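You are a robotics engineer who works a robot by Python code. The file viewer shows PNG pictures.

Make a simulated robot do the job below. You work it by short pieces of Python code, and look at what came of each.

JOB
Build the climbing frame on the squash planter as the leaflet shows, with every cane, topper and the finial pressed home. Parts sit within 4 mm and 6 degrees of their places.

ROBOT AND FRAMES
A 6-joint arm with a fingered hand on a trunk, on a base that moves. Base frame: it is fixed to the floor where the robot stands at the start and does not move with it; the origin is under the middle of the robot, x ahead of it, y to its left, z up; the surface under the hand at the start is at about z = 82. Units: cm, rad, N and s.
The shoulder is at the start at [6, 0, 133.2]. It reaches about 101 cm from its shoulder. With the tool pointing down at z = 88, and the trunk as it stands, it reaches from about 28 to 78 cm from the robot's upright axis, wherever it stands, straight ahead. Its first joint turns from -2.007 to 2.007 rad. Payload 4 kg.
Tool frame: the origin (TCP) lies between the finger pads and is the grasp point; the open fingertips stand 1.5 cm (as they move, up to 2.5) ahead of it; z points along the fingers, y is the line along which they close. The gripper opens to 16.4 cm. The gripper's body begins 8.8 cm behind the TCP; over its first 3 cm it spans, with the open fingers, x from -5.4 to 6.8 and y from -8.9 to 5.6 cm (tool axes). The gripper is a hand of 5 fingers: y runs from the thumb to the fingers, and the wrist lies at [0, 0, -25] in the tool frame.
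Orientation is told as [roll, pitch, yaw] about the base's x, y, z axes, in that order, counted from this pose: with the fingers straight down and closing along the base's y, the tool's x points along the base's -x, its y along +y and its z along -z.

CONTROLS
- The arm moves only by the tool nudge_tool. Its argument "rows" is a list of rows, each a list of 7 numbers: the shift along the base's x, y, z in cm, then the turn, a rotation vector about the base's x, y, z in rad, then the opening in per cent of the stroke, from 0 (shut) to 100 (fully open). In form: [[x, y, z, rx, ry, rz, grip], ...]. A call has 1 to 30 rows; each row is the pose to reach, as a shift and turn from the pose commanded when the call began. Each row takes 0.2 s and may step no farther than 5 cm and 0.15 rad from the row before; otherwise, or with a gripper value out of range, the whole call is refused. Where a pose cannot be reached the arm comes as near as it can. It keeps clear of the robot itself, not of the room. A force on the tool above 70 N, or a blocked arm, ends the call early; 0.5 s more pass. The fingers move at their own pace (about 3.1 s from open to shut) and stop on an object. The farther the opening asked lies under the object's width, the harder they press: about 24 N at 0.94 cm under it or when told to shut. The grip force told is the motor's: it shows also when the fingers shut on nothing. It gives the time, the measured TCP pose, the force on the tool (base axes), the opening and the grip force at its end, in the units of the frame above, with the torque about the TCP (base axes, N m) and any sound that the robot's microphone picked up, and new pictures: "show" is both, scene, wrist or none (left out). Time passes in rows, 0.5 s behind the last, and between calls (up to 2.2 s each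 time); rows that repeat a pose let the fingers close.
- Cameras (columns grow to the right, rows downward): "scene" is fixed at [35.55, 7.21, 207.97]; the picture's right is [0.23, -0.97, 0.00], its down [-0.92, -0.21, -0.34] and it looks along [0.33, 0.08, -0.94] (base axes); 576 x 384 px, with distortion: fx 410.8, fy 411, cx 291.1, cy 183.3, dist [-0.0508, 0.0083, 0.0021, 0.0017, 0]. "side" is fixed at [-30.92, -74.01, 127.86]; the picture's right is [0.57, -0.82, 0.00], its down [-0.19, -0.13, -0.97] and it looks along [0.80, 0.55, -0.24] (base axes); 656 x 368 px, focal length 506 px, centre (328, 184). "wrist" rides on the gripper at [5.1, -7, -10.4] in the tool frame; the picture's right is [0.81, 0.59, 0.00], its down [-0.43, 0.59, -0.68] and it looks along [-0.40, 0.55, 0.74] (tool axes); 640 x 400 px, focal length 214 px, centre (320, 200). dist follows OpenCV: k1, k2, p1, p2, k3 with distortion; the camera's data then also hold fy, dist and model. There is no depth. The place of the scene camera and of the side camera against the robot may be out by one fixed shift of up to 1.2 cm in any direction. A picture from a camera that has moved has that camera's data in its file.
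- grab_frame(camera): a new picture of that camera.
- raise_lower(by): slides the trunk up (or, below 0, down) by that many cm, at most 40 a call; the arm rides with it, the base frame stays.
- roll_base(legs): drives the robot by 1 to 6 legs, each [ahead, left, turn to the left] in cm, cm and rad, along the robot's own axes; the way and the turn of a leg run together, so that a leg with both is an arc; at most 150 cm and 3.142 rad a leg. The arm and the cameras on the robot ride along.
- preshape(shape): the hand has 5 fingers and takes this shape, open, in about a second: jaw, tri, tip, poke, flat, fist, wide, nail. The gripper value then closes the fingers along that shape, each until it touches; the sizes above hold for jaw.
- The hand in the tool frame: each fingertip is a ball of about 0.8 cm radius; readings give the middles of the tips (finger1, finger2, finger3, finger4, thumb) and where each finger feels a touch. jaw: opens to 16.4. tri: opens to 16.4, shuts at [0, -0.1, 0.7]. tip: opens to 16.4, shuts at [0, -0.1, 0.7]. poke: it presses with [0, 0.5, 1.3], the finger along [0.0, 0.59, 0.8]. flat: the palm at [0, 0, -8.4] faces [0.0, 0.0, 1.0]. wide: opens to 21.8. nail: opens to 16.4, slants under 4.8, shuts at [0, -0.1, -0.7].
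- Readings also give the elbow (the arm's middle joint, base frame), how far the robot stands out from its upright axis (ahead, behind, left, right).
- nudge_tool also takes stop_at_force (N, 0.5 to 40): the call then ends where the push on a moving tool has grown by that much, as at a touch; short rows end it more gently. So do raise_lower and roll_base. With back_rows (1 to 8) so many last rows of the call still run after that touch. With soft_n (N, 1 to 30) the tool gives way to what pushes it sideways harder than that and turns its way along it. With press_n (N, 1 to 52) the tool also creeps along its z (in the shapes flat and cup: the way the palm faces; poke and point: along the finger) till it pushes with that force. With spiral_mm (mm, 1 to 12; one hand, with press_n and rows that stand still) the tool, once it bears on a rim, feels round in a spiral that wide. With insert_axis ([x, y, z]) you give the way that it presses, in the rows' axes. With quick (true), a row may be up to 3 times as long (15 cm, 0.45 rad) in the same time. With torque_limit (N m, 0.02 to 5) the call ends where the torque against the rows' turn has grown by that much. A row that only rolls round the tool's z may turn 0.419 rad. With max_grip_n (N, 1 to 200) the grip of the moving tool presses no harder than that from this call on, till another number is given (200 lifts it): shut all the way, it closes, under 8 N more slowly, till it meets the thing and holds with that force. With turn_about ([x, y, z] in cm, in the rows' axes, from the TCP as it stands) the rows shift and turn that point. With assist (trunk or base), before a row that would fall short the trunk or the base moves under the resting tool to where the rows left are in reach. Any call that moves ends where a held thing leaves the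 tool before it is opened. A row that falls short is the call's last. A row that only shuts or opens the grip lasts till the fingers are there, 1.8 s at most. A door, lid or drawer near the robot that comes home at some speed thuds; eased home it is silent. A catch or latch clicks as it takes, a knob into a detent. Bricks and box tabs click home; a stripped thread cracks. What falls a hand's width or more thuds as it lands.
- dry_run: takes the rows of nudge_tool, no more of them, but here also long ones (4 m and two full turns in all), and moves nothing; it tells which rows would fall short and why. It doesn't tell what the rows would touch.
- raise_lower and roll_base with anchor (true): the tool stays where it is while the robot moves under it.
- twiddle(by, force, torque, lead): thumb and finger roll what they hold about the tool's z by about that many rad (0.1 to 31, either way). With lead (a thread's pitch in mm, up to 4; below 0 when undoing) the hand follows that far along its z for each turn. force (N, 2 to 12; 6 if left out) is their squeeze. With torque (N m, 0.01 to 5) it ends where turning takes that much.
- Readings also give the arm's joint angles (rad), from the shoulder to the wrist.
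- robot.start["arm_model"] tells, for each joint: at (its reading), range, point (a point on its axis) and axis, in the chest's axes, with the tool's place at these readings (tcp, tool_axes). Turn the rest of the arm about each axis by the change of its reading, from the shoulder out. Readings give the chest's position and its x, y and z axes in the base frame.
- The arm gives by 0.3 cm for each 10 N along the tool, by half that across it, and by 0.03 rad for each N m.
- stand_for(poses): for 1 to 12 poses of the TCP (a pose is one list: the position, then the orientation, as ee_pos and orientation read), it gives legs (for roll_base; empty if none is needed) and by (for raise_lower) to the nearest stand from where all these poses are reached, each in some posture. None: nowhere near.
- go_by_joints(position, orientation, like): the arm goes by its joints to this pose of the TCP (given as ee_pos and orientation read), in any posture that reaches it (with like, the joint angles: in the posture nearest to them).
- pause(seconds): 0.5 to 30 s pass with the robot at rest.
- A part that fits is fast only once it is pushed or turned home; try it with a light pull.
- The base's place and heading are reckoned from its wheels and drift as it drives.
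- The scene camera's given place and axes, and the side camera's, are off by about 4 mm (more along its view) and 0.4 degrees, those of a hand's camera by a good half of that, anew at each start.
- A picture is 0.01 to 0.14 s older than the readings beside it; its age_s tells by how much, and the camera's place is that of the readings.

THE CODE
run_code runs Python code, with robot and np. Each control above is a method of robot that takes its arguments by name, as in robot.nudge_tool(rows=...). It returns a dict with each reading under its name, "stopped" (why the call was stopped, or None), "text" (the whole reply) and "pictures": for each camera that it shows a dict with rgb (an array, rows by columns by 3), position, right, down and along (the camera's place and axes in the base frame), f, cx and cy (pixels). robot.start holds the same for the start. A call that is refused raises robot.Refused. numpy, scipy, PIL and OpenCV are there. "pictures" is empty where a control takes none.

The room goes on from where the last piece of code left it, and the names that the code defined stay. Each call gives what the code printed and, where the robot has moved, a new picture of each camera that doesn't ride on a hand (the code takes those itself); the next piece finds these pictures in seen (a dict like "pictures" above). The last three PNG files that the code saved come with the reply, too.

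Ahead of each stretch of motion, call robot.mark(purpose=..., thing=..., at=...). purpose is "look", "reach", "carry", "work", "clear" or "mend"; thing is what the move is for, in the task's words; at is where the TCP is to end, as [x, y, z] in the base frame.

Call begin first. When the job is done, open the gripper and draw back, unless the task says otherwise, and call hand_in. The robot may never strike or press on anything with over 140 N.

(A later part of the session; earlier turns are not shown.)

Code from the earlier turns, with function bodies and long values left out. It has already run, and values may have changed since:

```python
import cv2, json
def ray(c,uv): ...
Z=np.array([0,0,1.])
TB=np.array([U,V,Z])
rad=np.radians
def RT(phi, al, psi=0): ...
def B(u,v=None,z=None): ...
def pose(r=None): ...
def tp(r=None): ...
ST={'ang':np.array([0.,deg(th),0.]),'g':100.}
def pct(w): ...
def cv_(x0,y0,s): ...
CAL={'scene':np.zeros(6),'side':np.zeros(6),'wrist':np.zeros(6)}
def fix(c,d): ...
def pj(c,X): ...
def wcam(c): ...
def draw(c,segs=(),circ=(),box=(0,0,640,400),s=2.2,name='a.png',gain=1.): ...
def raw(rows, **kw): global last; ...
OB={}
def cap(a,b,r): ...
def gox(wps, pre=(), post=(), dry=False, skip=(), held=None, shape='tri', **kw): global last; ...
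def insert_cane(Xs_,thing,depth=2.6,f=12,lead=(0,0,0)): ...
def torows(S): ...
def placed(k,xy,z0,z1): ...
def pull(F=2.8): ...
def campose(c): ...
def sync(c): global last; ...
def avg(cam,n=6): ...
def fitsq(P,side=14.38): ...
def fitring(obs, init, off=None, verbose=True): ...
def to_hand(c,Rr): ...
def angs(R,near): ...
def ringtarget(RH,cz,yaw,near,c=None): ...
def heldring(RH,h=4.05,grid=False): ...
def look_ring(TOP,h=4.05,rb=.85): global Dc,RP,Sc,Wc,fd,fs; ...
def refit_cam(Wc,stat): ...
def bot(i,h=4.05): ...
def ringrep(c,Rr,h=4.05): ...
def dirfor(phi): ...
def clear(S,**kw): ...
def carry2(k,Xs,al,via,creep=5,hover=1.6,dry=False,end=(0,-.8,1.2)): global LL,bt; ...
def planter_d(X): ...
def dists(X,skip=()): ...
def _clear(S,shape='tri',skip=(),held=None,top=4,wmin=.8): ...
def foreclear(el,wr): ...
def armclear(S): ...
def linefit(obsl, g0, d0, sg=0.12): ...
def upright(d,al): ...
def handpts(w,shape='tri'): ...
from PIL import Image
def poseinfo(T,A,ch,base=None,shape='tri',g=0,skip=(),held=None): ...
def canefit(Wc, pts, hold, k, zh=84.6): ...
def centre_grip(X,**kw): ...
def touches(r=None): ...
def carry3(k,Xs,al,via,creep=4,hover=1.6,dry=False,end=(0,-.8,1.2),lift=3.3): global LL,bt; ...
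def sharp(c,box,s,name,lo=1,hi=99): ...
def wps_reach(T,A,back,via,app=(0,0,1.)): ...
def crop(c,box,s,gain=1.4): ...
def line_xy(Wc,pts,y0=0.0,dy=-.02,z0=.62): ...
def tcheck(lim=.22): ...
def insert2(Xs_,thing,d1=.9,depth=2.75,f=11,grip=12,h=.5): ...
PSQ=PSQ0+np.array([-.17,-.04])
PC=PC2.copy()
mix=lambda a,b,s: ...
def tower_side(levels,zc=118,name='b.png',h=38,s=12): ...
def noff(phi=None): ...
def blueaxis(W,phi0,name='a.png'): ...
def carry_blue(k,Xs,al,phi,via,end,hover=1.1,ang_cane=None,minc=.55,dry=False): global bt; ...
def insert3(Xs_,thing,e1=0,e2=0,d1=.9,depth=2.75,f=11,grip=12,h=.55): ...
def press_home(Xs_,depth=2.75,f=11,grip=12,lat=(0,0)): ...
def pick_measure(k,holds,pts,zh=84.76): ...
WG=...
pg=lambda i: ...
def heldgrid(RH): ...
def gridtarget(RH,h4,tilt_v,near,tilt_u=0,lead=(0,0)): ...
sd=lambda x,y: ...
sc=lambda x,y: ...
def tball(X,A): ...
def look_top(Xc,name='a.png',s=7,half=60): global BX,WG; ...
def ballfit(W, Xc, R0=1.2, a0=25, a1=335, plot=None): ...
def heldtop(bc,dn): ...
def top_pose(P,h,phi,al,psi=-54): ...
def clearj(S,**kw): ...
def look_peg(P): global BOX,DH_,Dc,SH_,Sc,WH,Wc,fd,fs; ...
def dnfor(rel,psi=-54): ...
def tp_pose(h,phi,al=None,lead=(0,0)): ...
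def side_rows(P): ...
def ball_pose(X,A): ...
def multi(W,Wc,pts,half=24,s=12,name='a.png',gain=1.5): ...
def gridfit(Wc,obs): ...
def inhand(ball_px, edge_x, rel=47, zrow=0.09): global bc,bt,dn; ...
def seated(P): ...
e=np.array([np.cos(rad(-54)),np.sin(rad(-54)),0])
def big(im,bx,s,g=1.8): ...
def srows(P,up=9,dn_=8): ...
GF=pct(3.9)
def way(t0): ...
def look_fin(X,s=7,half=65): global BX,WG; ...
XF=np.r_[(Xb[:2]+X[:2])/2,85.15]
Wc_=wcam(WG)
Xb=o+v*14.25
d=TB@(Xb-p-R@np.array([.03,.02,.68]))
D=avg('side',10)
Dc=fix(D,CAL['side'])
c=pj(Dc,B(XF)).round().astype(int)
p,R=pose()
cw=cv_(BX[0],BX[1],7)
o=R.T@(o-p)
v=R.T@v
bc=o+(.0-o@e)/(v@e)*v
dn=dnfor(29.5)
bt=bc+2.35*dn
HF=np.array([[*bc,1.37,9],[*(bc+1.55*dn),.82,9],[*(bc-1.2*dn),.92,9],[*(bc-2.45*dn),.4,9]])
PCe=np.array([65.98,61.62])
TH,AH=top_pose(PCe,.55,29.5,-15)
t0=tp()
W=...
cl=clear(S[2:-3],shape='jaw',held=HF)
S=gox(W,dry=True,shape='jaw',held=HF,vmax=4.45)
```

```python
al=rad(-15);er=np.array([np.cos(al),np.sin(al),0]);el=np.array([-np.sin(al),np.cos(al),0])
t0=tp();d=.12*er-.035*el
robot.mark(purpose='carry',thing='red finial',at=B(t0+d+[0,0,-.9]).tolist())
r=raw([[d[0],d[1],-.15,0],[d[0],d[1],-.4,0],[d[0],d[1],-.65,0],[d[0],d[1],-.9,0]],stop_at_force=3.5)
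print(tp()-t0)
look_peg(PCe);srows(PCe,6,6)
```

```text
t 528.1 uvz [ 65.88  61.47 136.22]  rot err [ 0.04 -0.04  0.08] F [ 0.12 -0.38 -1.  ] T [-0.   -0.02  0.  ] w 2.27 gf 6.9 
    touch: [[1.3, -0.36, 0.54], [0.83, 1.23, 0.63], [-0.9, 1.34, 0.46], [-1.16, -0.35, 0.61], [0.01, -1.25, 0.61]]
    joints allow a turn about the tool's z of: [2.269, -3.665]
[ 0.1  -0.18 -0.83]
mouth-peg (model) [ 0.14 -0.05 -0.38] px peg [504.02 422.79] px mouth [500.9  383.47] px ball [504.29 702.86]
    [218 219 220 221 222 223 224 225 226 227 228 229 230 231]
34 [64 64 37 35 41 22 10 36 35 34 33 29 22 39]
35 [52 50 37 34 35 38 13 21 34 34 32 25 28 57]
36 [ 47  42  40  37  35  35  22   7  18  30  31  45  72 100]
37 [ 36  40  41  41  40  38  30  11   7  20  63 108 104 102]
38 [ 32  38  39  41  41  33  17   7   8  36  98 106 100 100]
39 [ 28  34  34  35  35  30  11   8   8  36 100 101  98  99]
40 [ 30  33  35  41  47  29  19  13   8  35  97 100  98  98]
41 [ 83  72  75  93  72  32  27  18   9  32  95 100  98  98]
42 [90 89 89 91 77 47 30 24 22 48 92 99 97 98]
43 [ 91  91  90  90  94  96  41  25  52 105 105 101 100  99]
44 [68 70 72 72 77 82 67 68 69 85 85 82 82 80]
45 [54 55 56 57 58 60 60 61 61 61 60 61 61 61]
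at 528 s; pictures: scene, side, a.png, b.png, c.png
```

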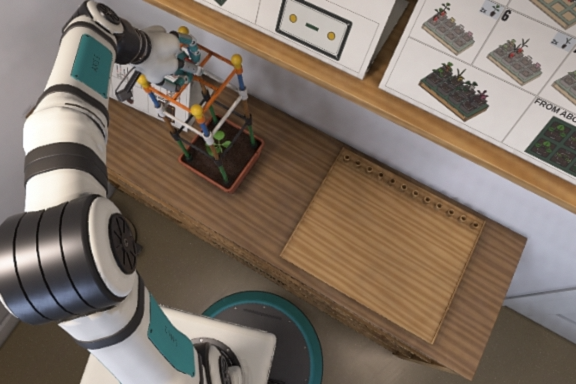

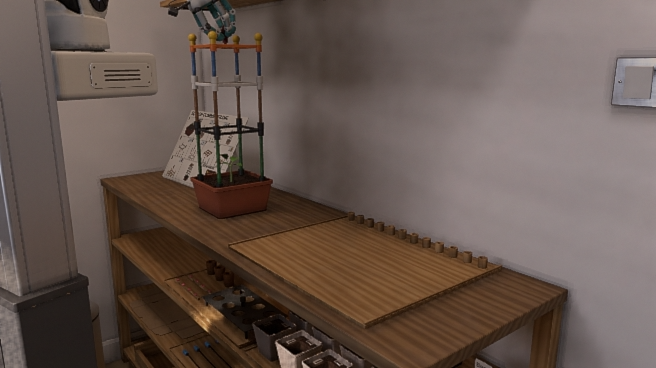

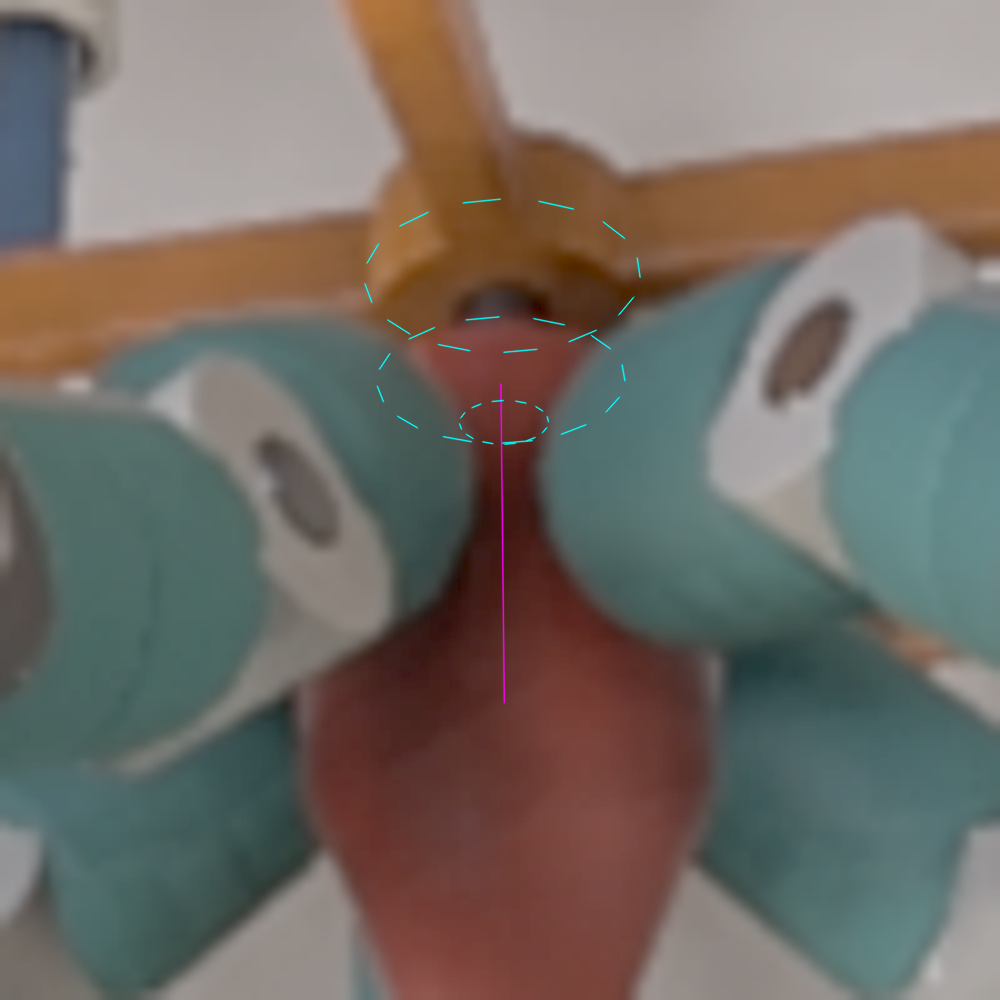

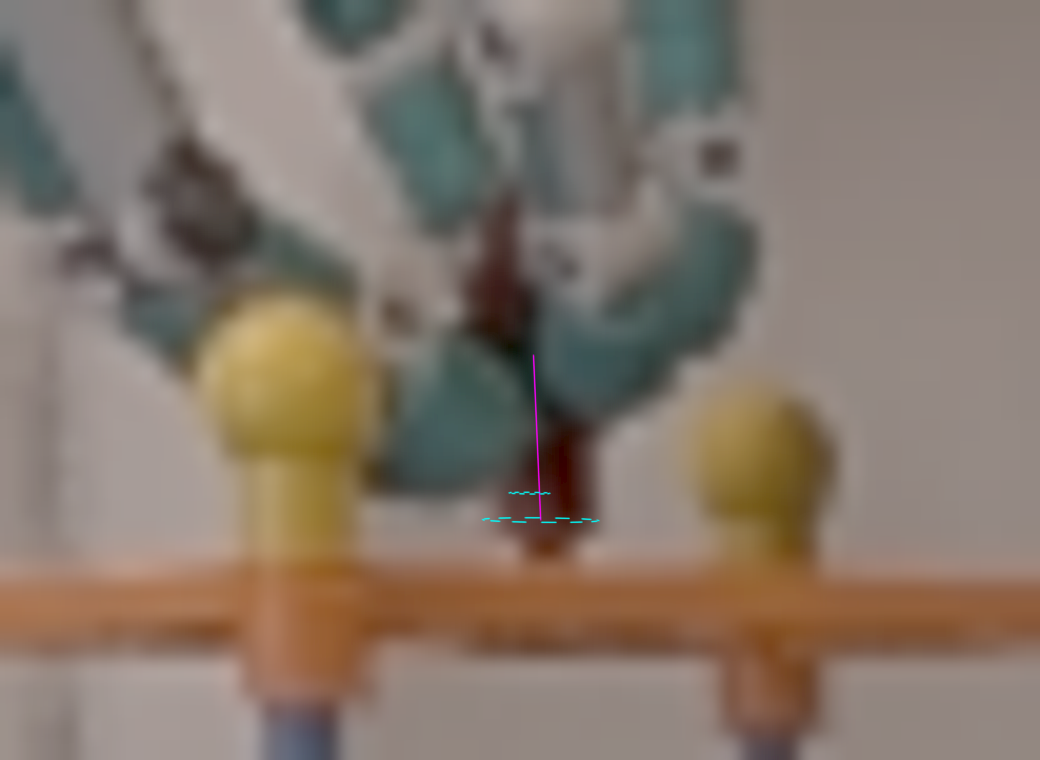

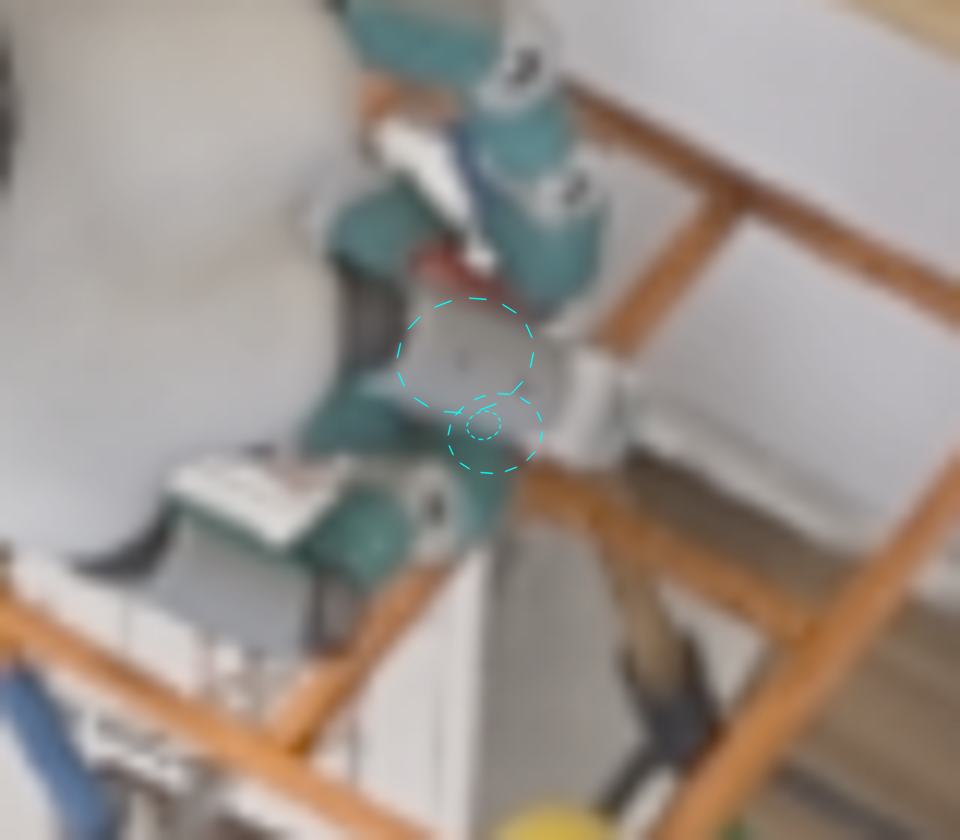

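```python
t0=tp()
robot.mark(purpose='work',thing='red finial',at=B(t0+[0,0,-.75]).tolist())
r=raw([[0,0,-.35,0],[0,0,-.65,0],[0,0,-.85,0],[0,0,-1.03,0],[0,0,-1.18,0]],stop_at_force=13,max_grip_n=9)
print(tp()-t0)
look_peg(PCe);srows(PCe,6,6)
```

```text
t 529.4 uvz [ 65.81  61.58 135.55]  rot err [ 0.1  -0.31  0.22] F [ 0.41 -1.02 10.2 ] T [-0.   -0.06  0.05] w 2.36 gf 8.3 
    touch: [[1.19, -0.41, 0.4], [0.81, 1.22, 0.58], [-0.91, 1.33, 0.56], [-1.34, -0.34, 0.59], [0.02, -1.18, 0.57]]
    joints allow a turn about the tool's z of: [2.269, -3.665]
    heard: snap
[-0.02  0.01 -0.65]
mouth-peg (model) [ 0.1  -0.04 -1.03] px peg [505.34 472.96] px mouth [500.9  343.47] px ball [504.29 662.86]
    [218 219 220 221 222 223 224 225 226 227 228 229 230 231]
34 [52 66 54 21 16 16 13 42 48 51 32 39 36 37]
35 [65 63 50 32 19 15 12 41 36 40 40 39 33 29]
36 [83 63 43 38 35 19 11 40 35 36 36 32 25 30]
37 [52 54 38 33 35 36 13 28 35 36 34 28 20 51]
38 [51 44 38 34 31 34 19 11 33 35 33 29 39 82]
39 [36 37 37 34 33 32 25  4  7 20 54 68 89 99]
40 [30 35 36 35 36 32 26  6  4 33 95 98 97 96]
41 [ 27  30  31  33  35  26  11   4   7  38 105  96  94  94]
42 [25 26 28 29 25  9  3  5  6 33 95 95 94 94]
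43 [57 40 52 59 53 27 24 24 22 38 92 98 95 95]
44 [68 71 78 74 70 71 73 74 72 71 84 78 75 74]
45 [54 55 57 59 60 61 62 63 63 61 63 61 62 61]
at 529 s; pictures: scene, side, a.png, b.png, c.png
```

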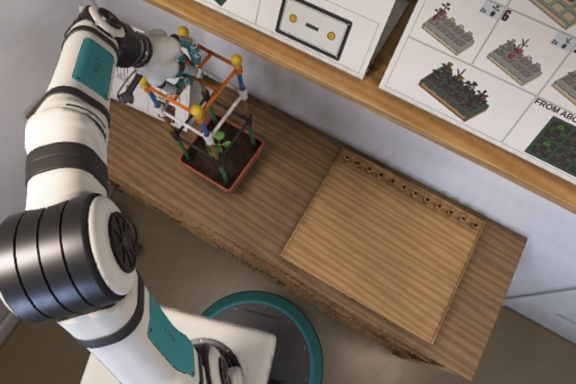

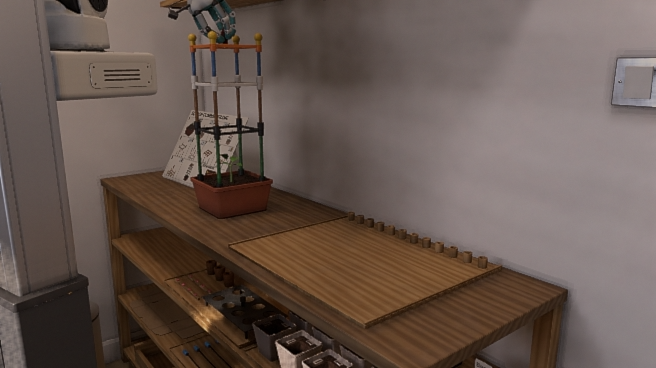

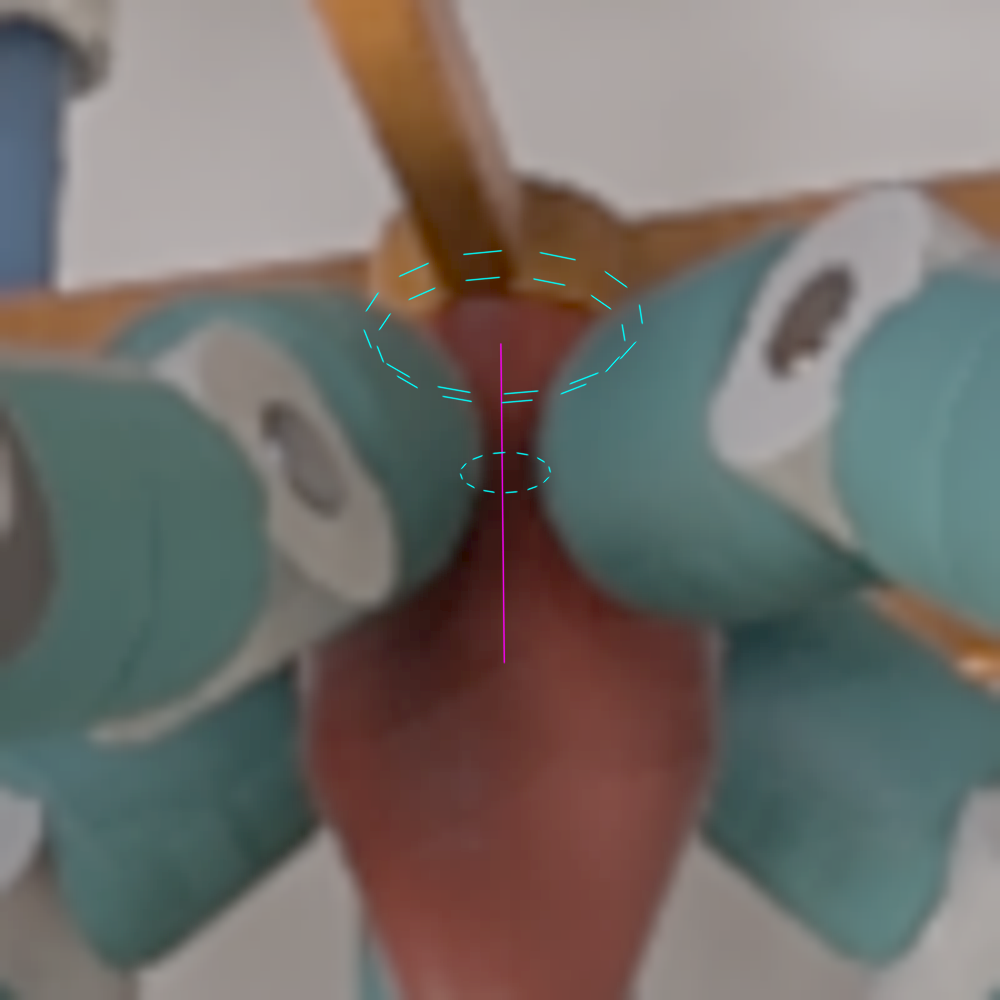

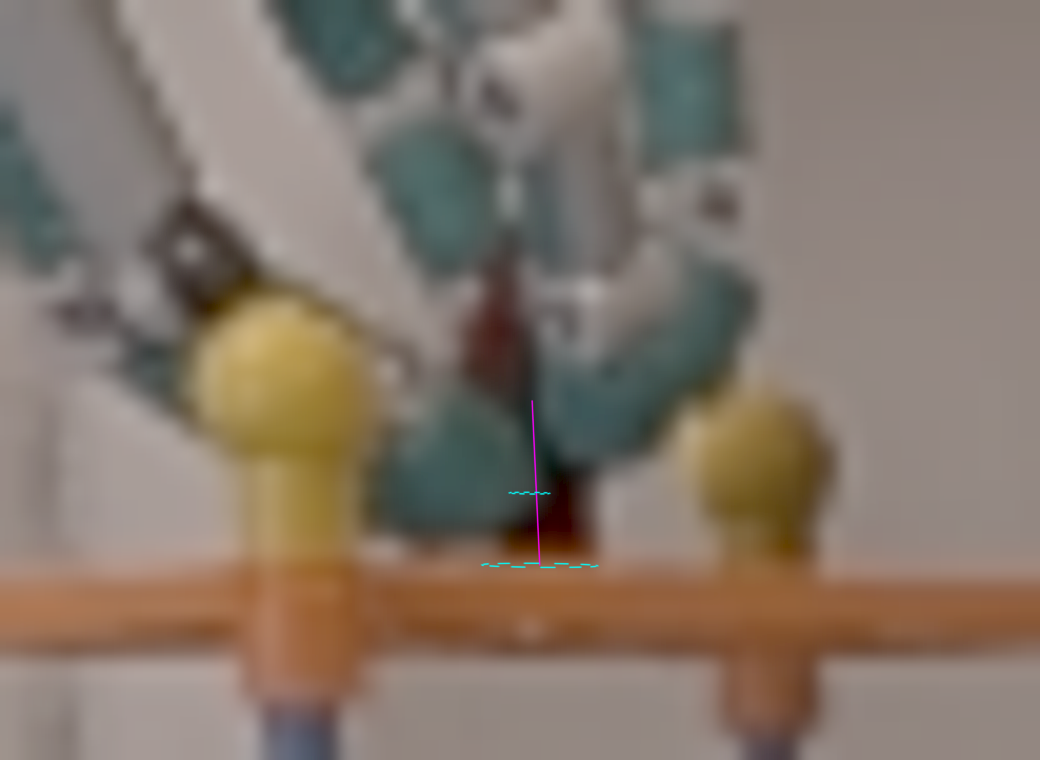

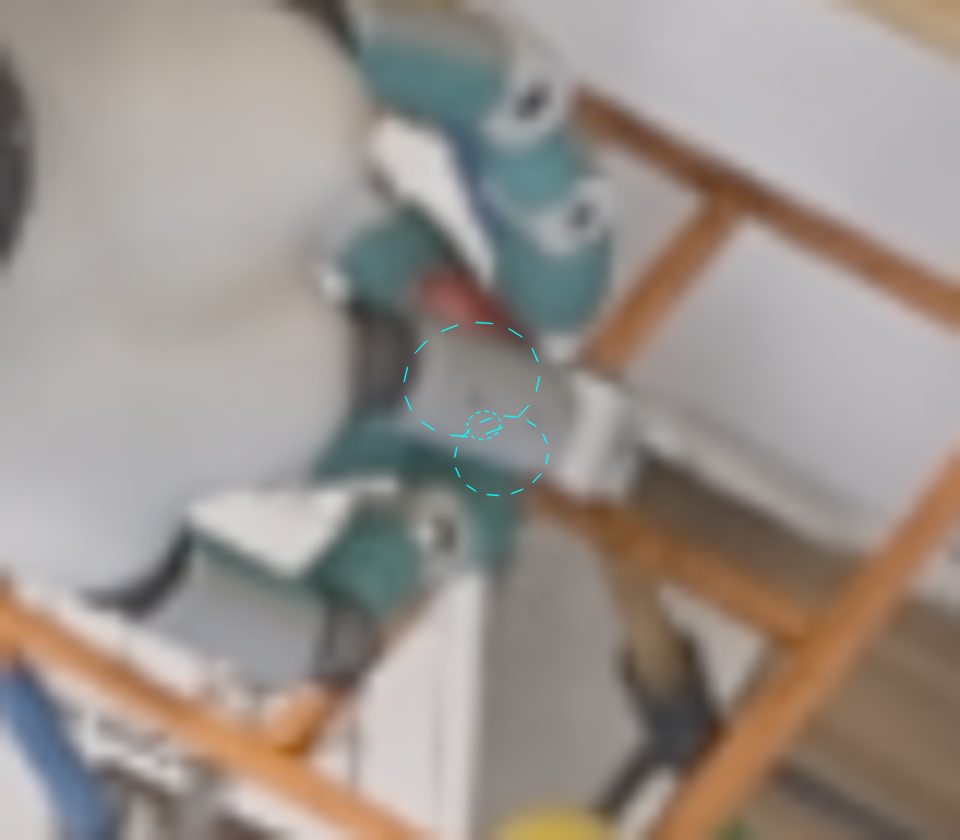

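```python
p,R=pose();F=TB@(p+R@bc);print(F);f=F[:2]
OB['red']=[cap((*f,133.4),(*f,135),.85),cap((*f,135.05),(*f,135.05),1.37),cap((*f,135.05),(*f,136.25),.92),cap((*f,136),(*f,137.5),.45)]
zf=TB@RT(*ST['ang'])[:,2];GF=pct(4.1);t0=tp()+[0,0,.3]
def way(t0): return [(t0-3.6*zf,None,GF,1.5),(t0-4.2*zf+[-4.5,.3,2.2],(35,-15,-54),GF+6,3),((49,58,143),(42,-15,-54),70)]
g0=ST['g'];ST['g']=GF
S=gox(way(t0),dry=True,shape='jaw',blend=1.5);ST['g']=g0
for s in S: print(s.round(1),_clear(s,shape='jaw',top=3))
```

```text
[ 66.07  61.57 135.04]
rows 9 maxdq 0.11 lim [1.11 0.25 0.48 2.05 0.28 1.87] j6 [0.92 1.13] clear [('red', (0.42, 3, 0.7)), ('shelf', (1.52, 3, 2.0)), ('y4', (1.77, 1, 0.0)), ('o', (1.86, 5, 0.0)), ('forearm-shelf', (11.06, 0, 0))]
[ 65.2  61.7 136.6  29.5 -15.  -54.   25. ] [('red', (0.53, 3, 0.0)), ('y4', (1.77, 1, 0.0)), ('o', (1.86, 5, 0.0))]
[ 64.6  61.9 137.8  29.5 -15.  -54.   25. ] [('red', (0.47, 3, 0.0)), ('shelf', (1.82, 3, 0.0)), ('y4', (2.55, 1, 0.0))]
[ 63.5  62.1 139.2  30.2 -15.  -54.   25.8] [('red', (1.35, 3, 0.0)), ('shelf', (1.52, 3, 0.0)), ('y4', (3.33, 1, 0.0))]
[ 61.2  62.3 140.6  32.8 -15.  -54.   28.5] [('shelf', (3.36, 3, 0.0)), ('red', (3.37, 3, 0.0)), ('y4', (3.89, 1, 0.0))]
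[ 58.5  62.1 141.8  35.5 -15.  -54.   34. ] [('y4', (4.73, 1, 0.0)), ('y3', (5.8, 5, 0.0)), ('red', (5.97, 3, 0.0))]
[ 55.1  60.6 142.2  37.8 -15.  -54.   46.8] [('y3', (6.35, 4, 0.0)), ('y4', (6.91, 1, 0.0)), ('o', (7.99, 1, 0.0))]
[ 52.   59.3 142.6  39.9 -15.  -54.   58.4] [('y3', (8.36, 4, 0.0)), ('y4', (8.53, 2, 0.0)), ('o', (10.25, 1, 0.0))]
[ 50.   58.4 142.9  41.3 -15.  -54.   66.2] [('y4', (9.75, 2, 0.0)), ('y3', (10.22, 4, 0.0)), ('o', (11.57, 2, 0.0))]
[ 49.  58. 143.  42. -15. -54.  70.] [('y4', (10.43, 2, 0.0)), ('y3', (10.89, 3, 0.0)), ('o', (12.16, 2, 0.0))]
at 529 s; pictures: none, as the robot has not moved
```

```python
robot.mark(purpose='clear',thing='red finial',at=B(49,58,143).tolist())
r=raw([[0,0,.45,0],[0,0,.6,GF],[0,0,.72,GF],[0,0,.72,GF],[0,0,.72,GF]])
assert r['grip_width']>3.6 and np.linalg.norm(r['contact_force'])<2.5
W=way(tp());S=gox(W,dry=True,shape='jaw',blend=1.5);assert clear(S,shape='jaw')[0][1][0]>.25
r=gox(W,shape='jaw',blend=1.5)
WE=avg('wrist',8);Image.fromarray(np.clip(WE['rgb'][::-1,::-1].astype(float)*1.5,0,255).astype(np.uint8)).resize((1600,1000),Image.LANCZOS).save('a.png')
D=avg('side',24);Image.fromarray(big(D['rgb'].astype(float),(170,15,290,225),6,1.8)).save('b.png')
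Sx=avg('scene',8);Image.fromarray(big(Sx['rgb'].astype(float),(70,0,290,200),5,1.3)).save('c.png')
```

```text
t 530.9 uvz [ 65.72  61.63 135.79]  rot err [ 0.09 -0.04  0.2 ] F [-0.25  0.13 -0.2 ] T [ 0.02 -0.01  0.02] w 4.22 gf 0.0 
    mean force: [-0.12, -0.08, -0.06]
    joints allow a turn about the tool's z of: [2.269, -3.665]
rows 8 maxdq 0.11 lim [1.11 0.25 0.48 2.05 0.28 1.87] j6 [0.92 1.13] clear [('red', (0.39, 3, 0.3)), ('shelf', (1.68, 3, 1.3)), ('y4', (1.96, 1, 0.0)), ('o', (2.13, 5, 0.0)), ('forearm-shelf', (11.21, 0, 0))]
rows 8 maxdq 0.11 lim [1.11 0.25 0.48 2.05 0.28 1.87] j6 [0.92 1.13] clear [('red', (0.39, 3, 0.3)), ('shelf', (1.68, 3, 1.3)), ('y4', (1.96, 1, 0.0)), ('o', (2.13, 5, 0.0)), ('forearm-shelf', (11.21, 0, 0))]
t 533.1 uvz [ 49.06  57.92 142.87] err [ 0.06 -0.08 -0.13] rot err [-0.16  0.04 -0.07] F [ 0.6  -0.97  0.  ] T [ 0.    0.   -0.02] w 9.19 gf 0.0 
    joints allow a turn about the tool's z of: [1.745, -4.014]
at 533 s; pictures: scene, side, a.png, b.png, c.png
```

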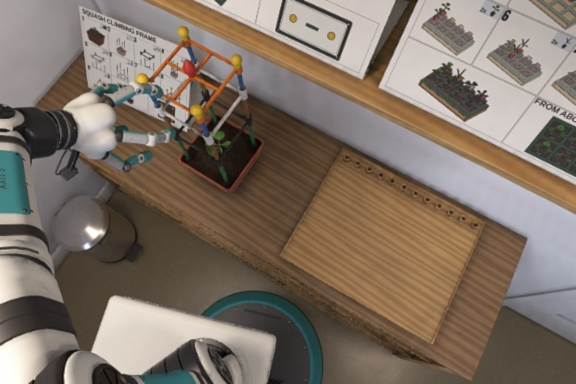

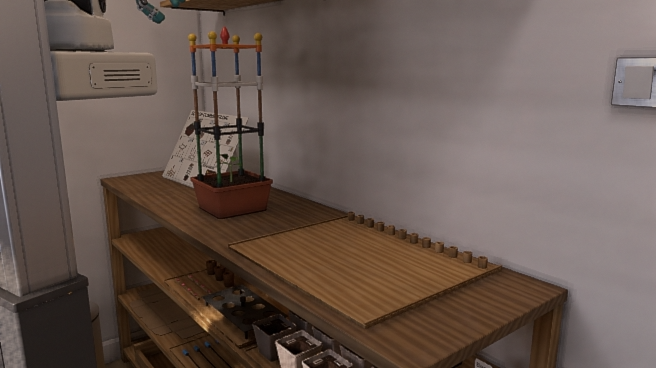

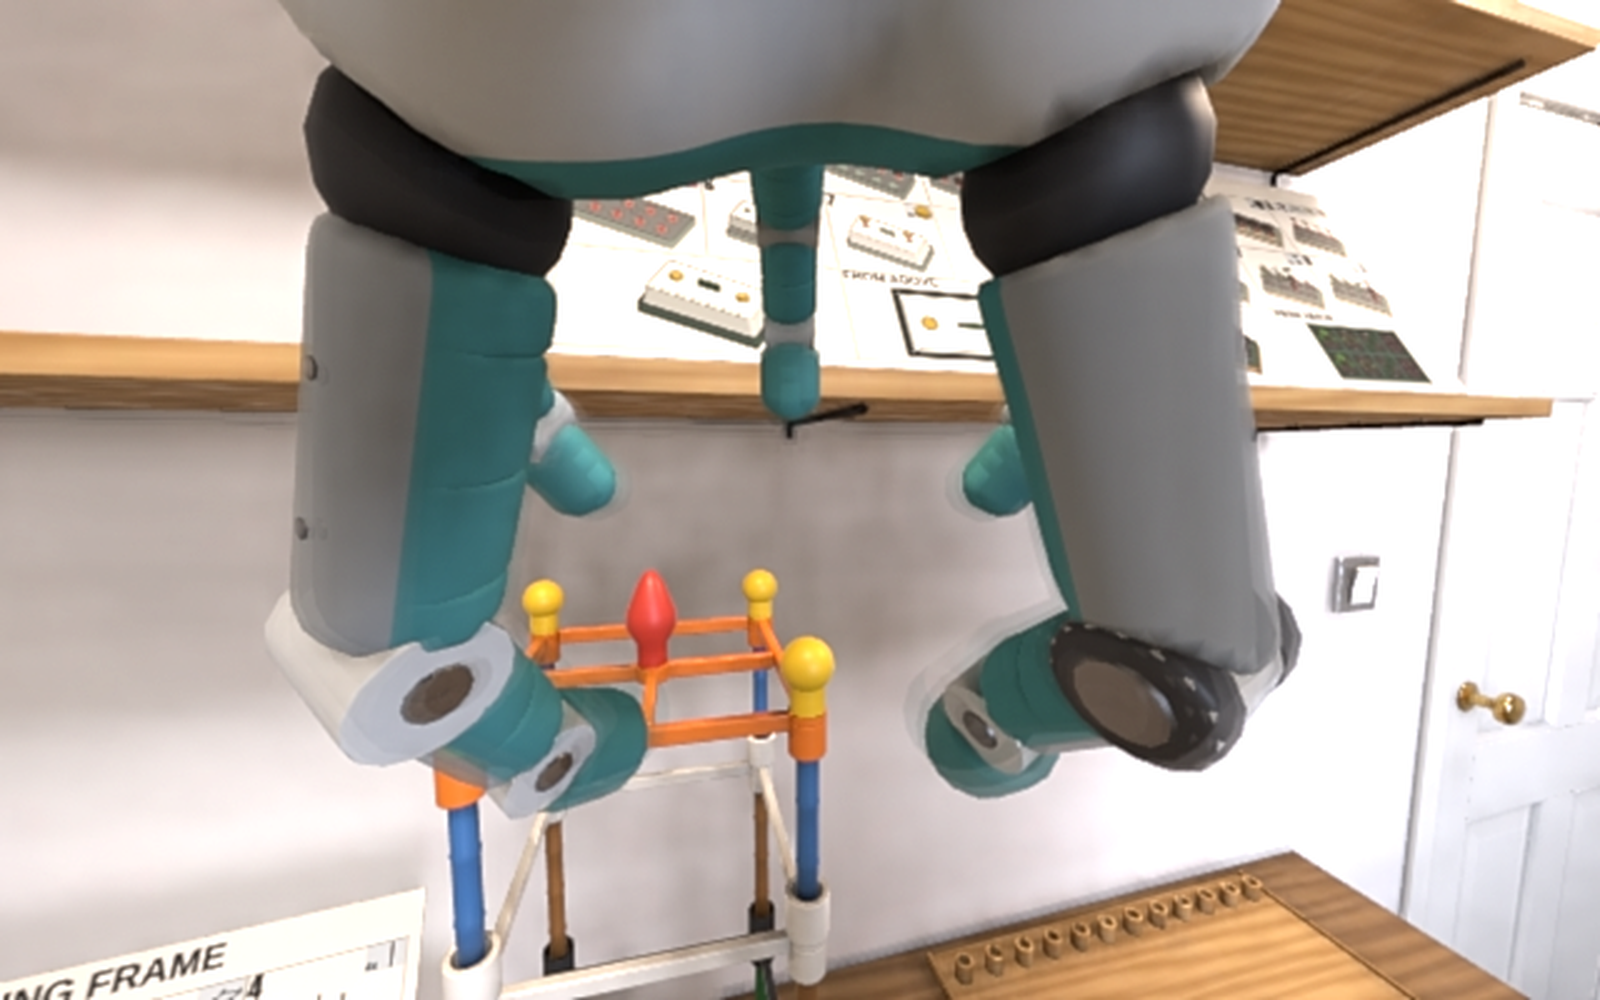

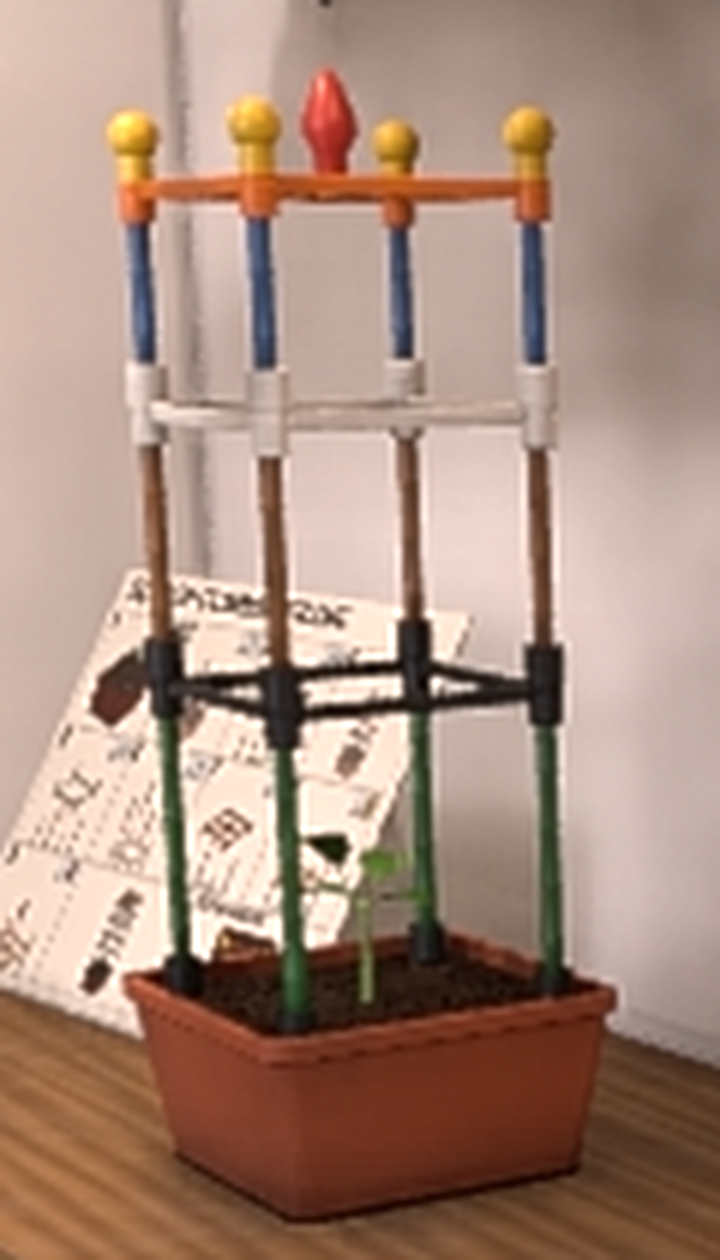

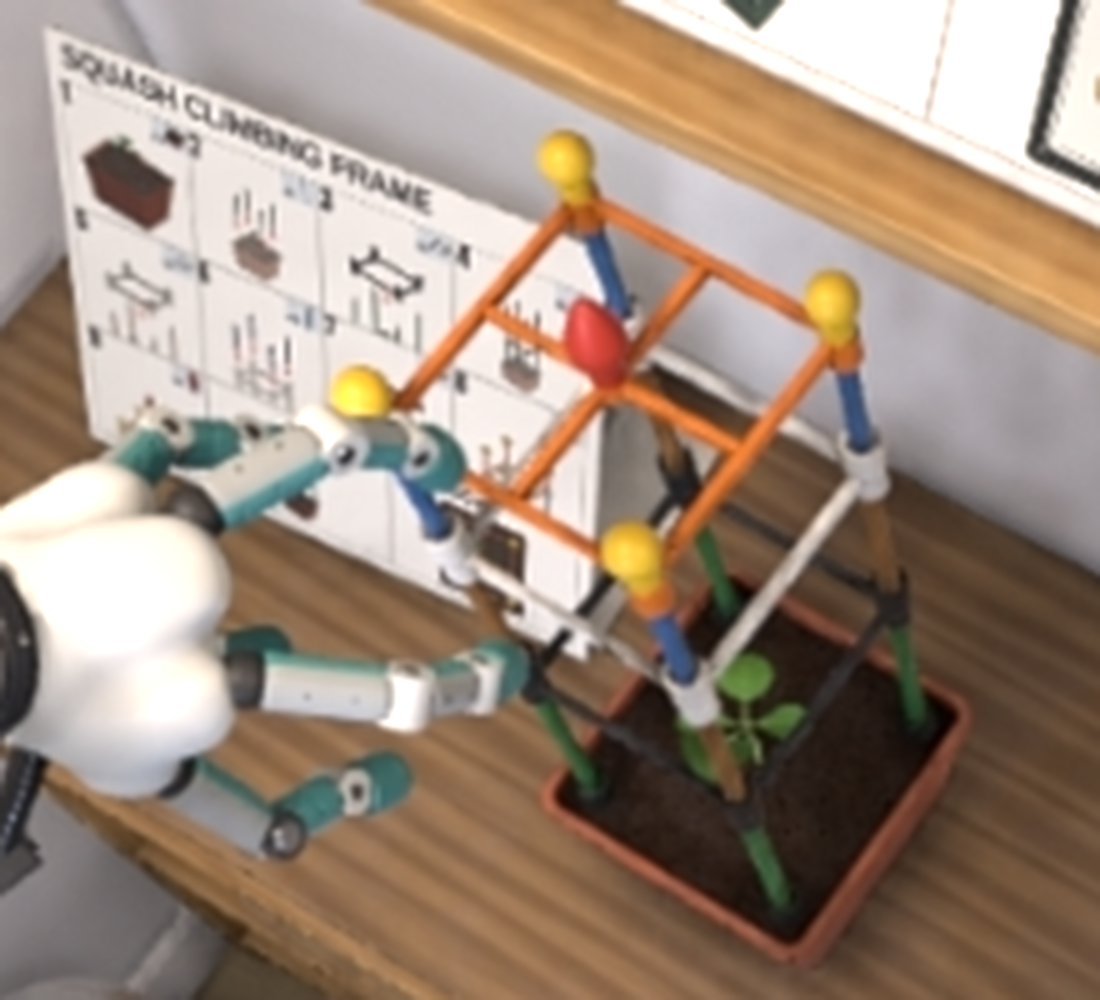

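```python
Dc=fix(D,CAL['side'])
for nm,P in zip(('s1','s2','s3','s4'),PSQ):
    print(nm,[ (pj(Dc,B(P[0],P[1],z))-[170,15]+.5).round(1)*6 for z in (132.6,135.95)])
im=big(D['rgb'].astype(float),(180,20,275,100),12,1.8).copy()
for P in list(PSQ)+[PC]:
    for z in (132.45,135.85 if P is not PC else 137.7):
        q=((pj(Dc,B(P[0],P[1],z))-[180,20]+.5)*12).round().astype(int);cv2.line(im,(q[0]-35,q[1]),(q[0]+50,q[1]),(0,255,255),1)
Image.fromarray(im).save('a.png')
s0=robot.start['pictures']
Image.fromarray(np.hstack([s0['scene']['rgb'],Sx['rgb']])).resize((1728,576),Image.LANCZOS).save('b.png')
if 'side' in s0: Image.fromarray(np.clip(np.hstack([s0['side']['rgb'],D['rgb']])*1.4,0,255).astype(np.uint8)).resize((1836,515),Image.LANCZOS).save('c.png')
print(list(s0))
```

```text
s1 [array([396. , 184.2]), array([393.6, 118.2])]
s2 [array([528., 177.]), array([525.6, 105.6])]
s3 [array([252.6, 169.8]), array([249. ,  94.2])]
s4 [array([134.4, 178.2]), array([130.2, 108.6])]
['scene', 'wrist', 'side']
at 533 s; pictures: a.png, b.png, c.png
```

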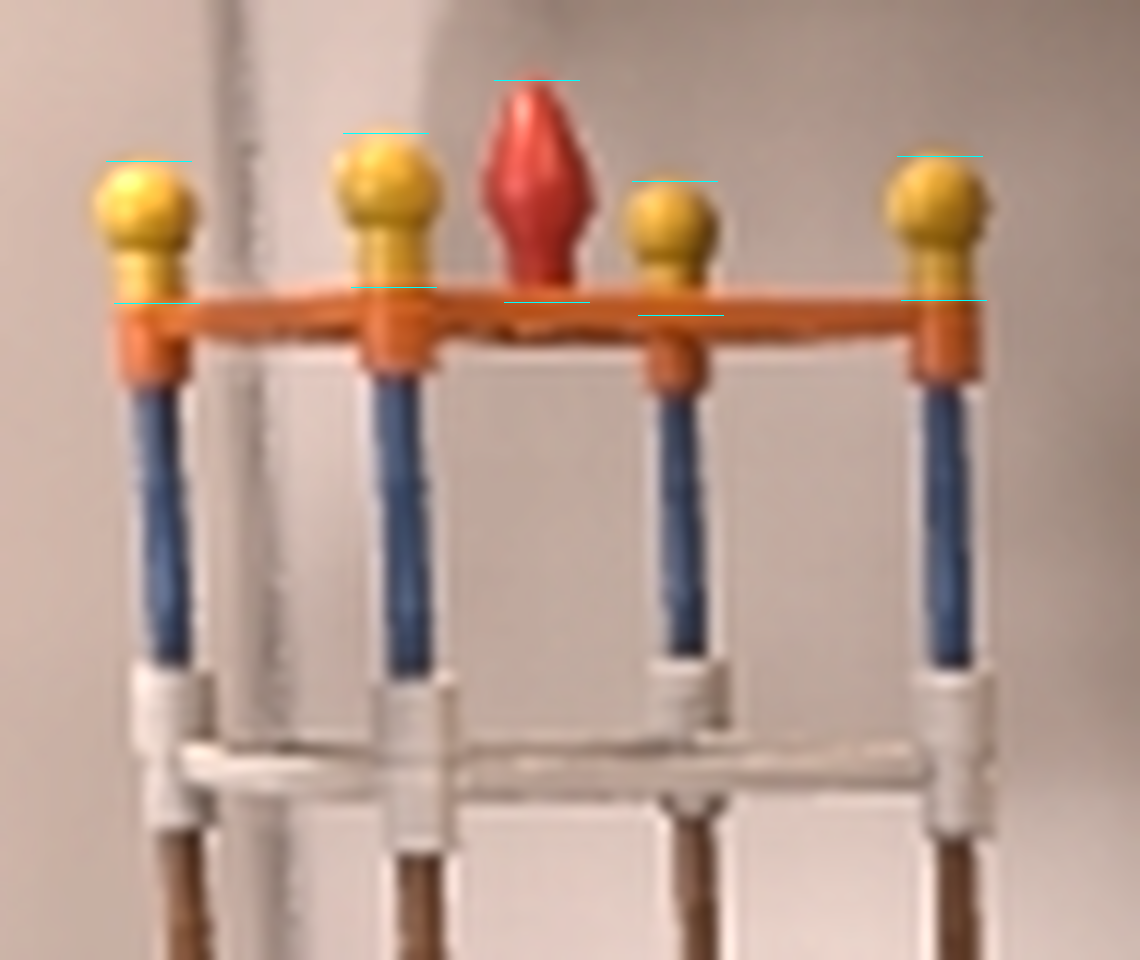

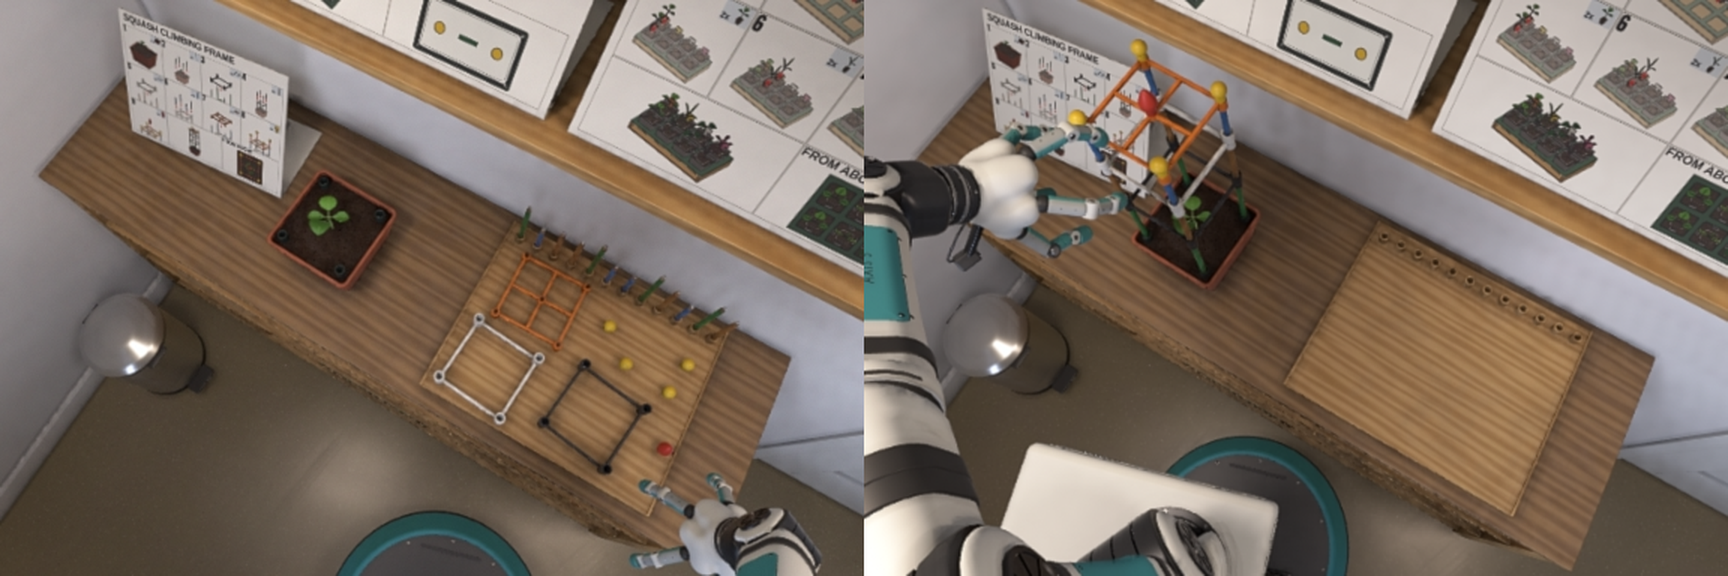

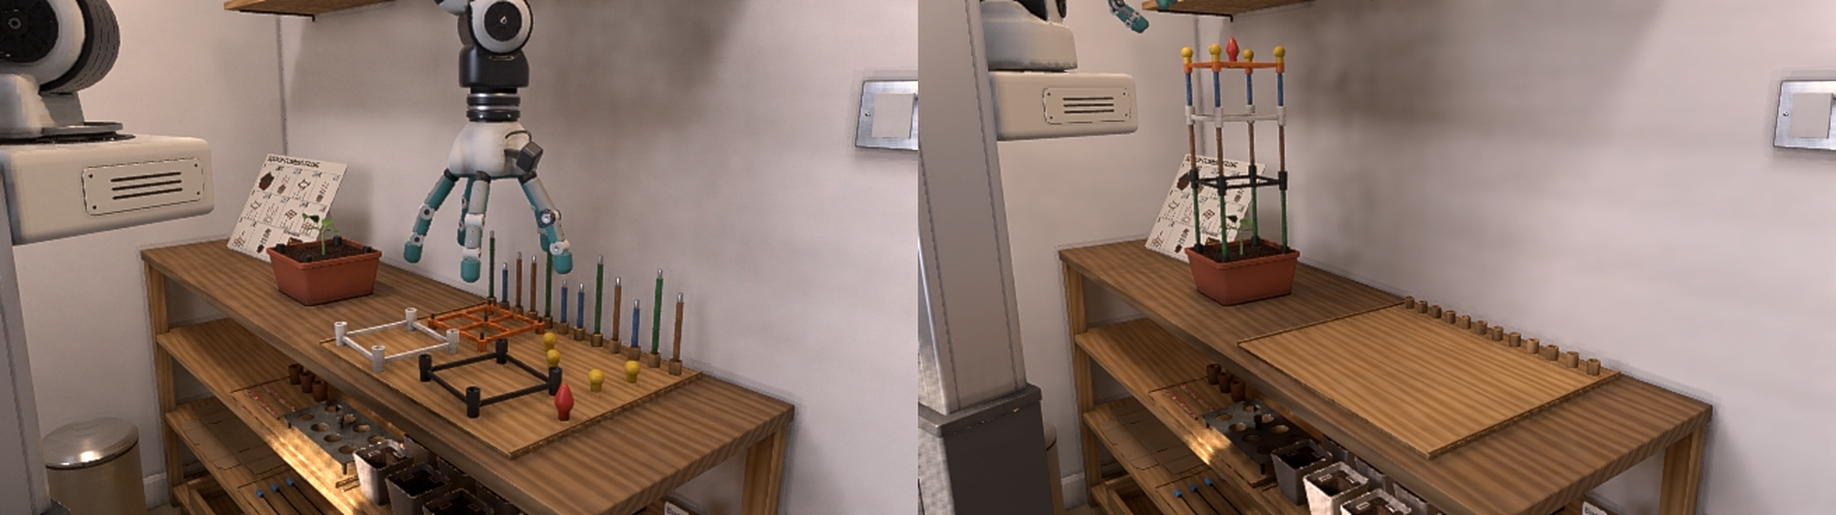

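Request:
hand_in()

```text
Handed in.
```

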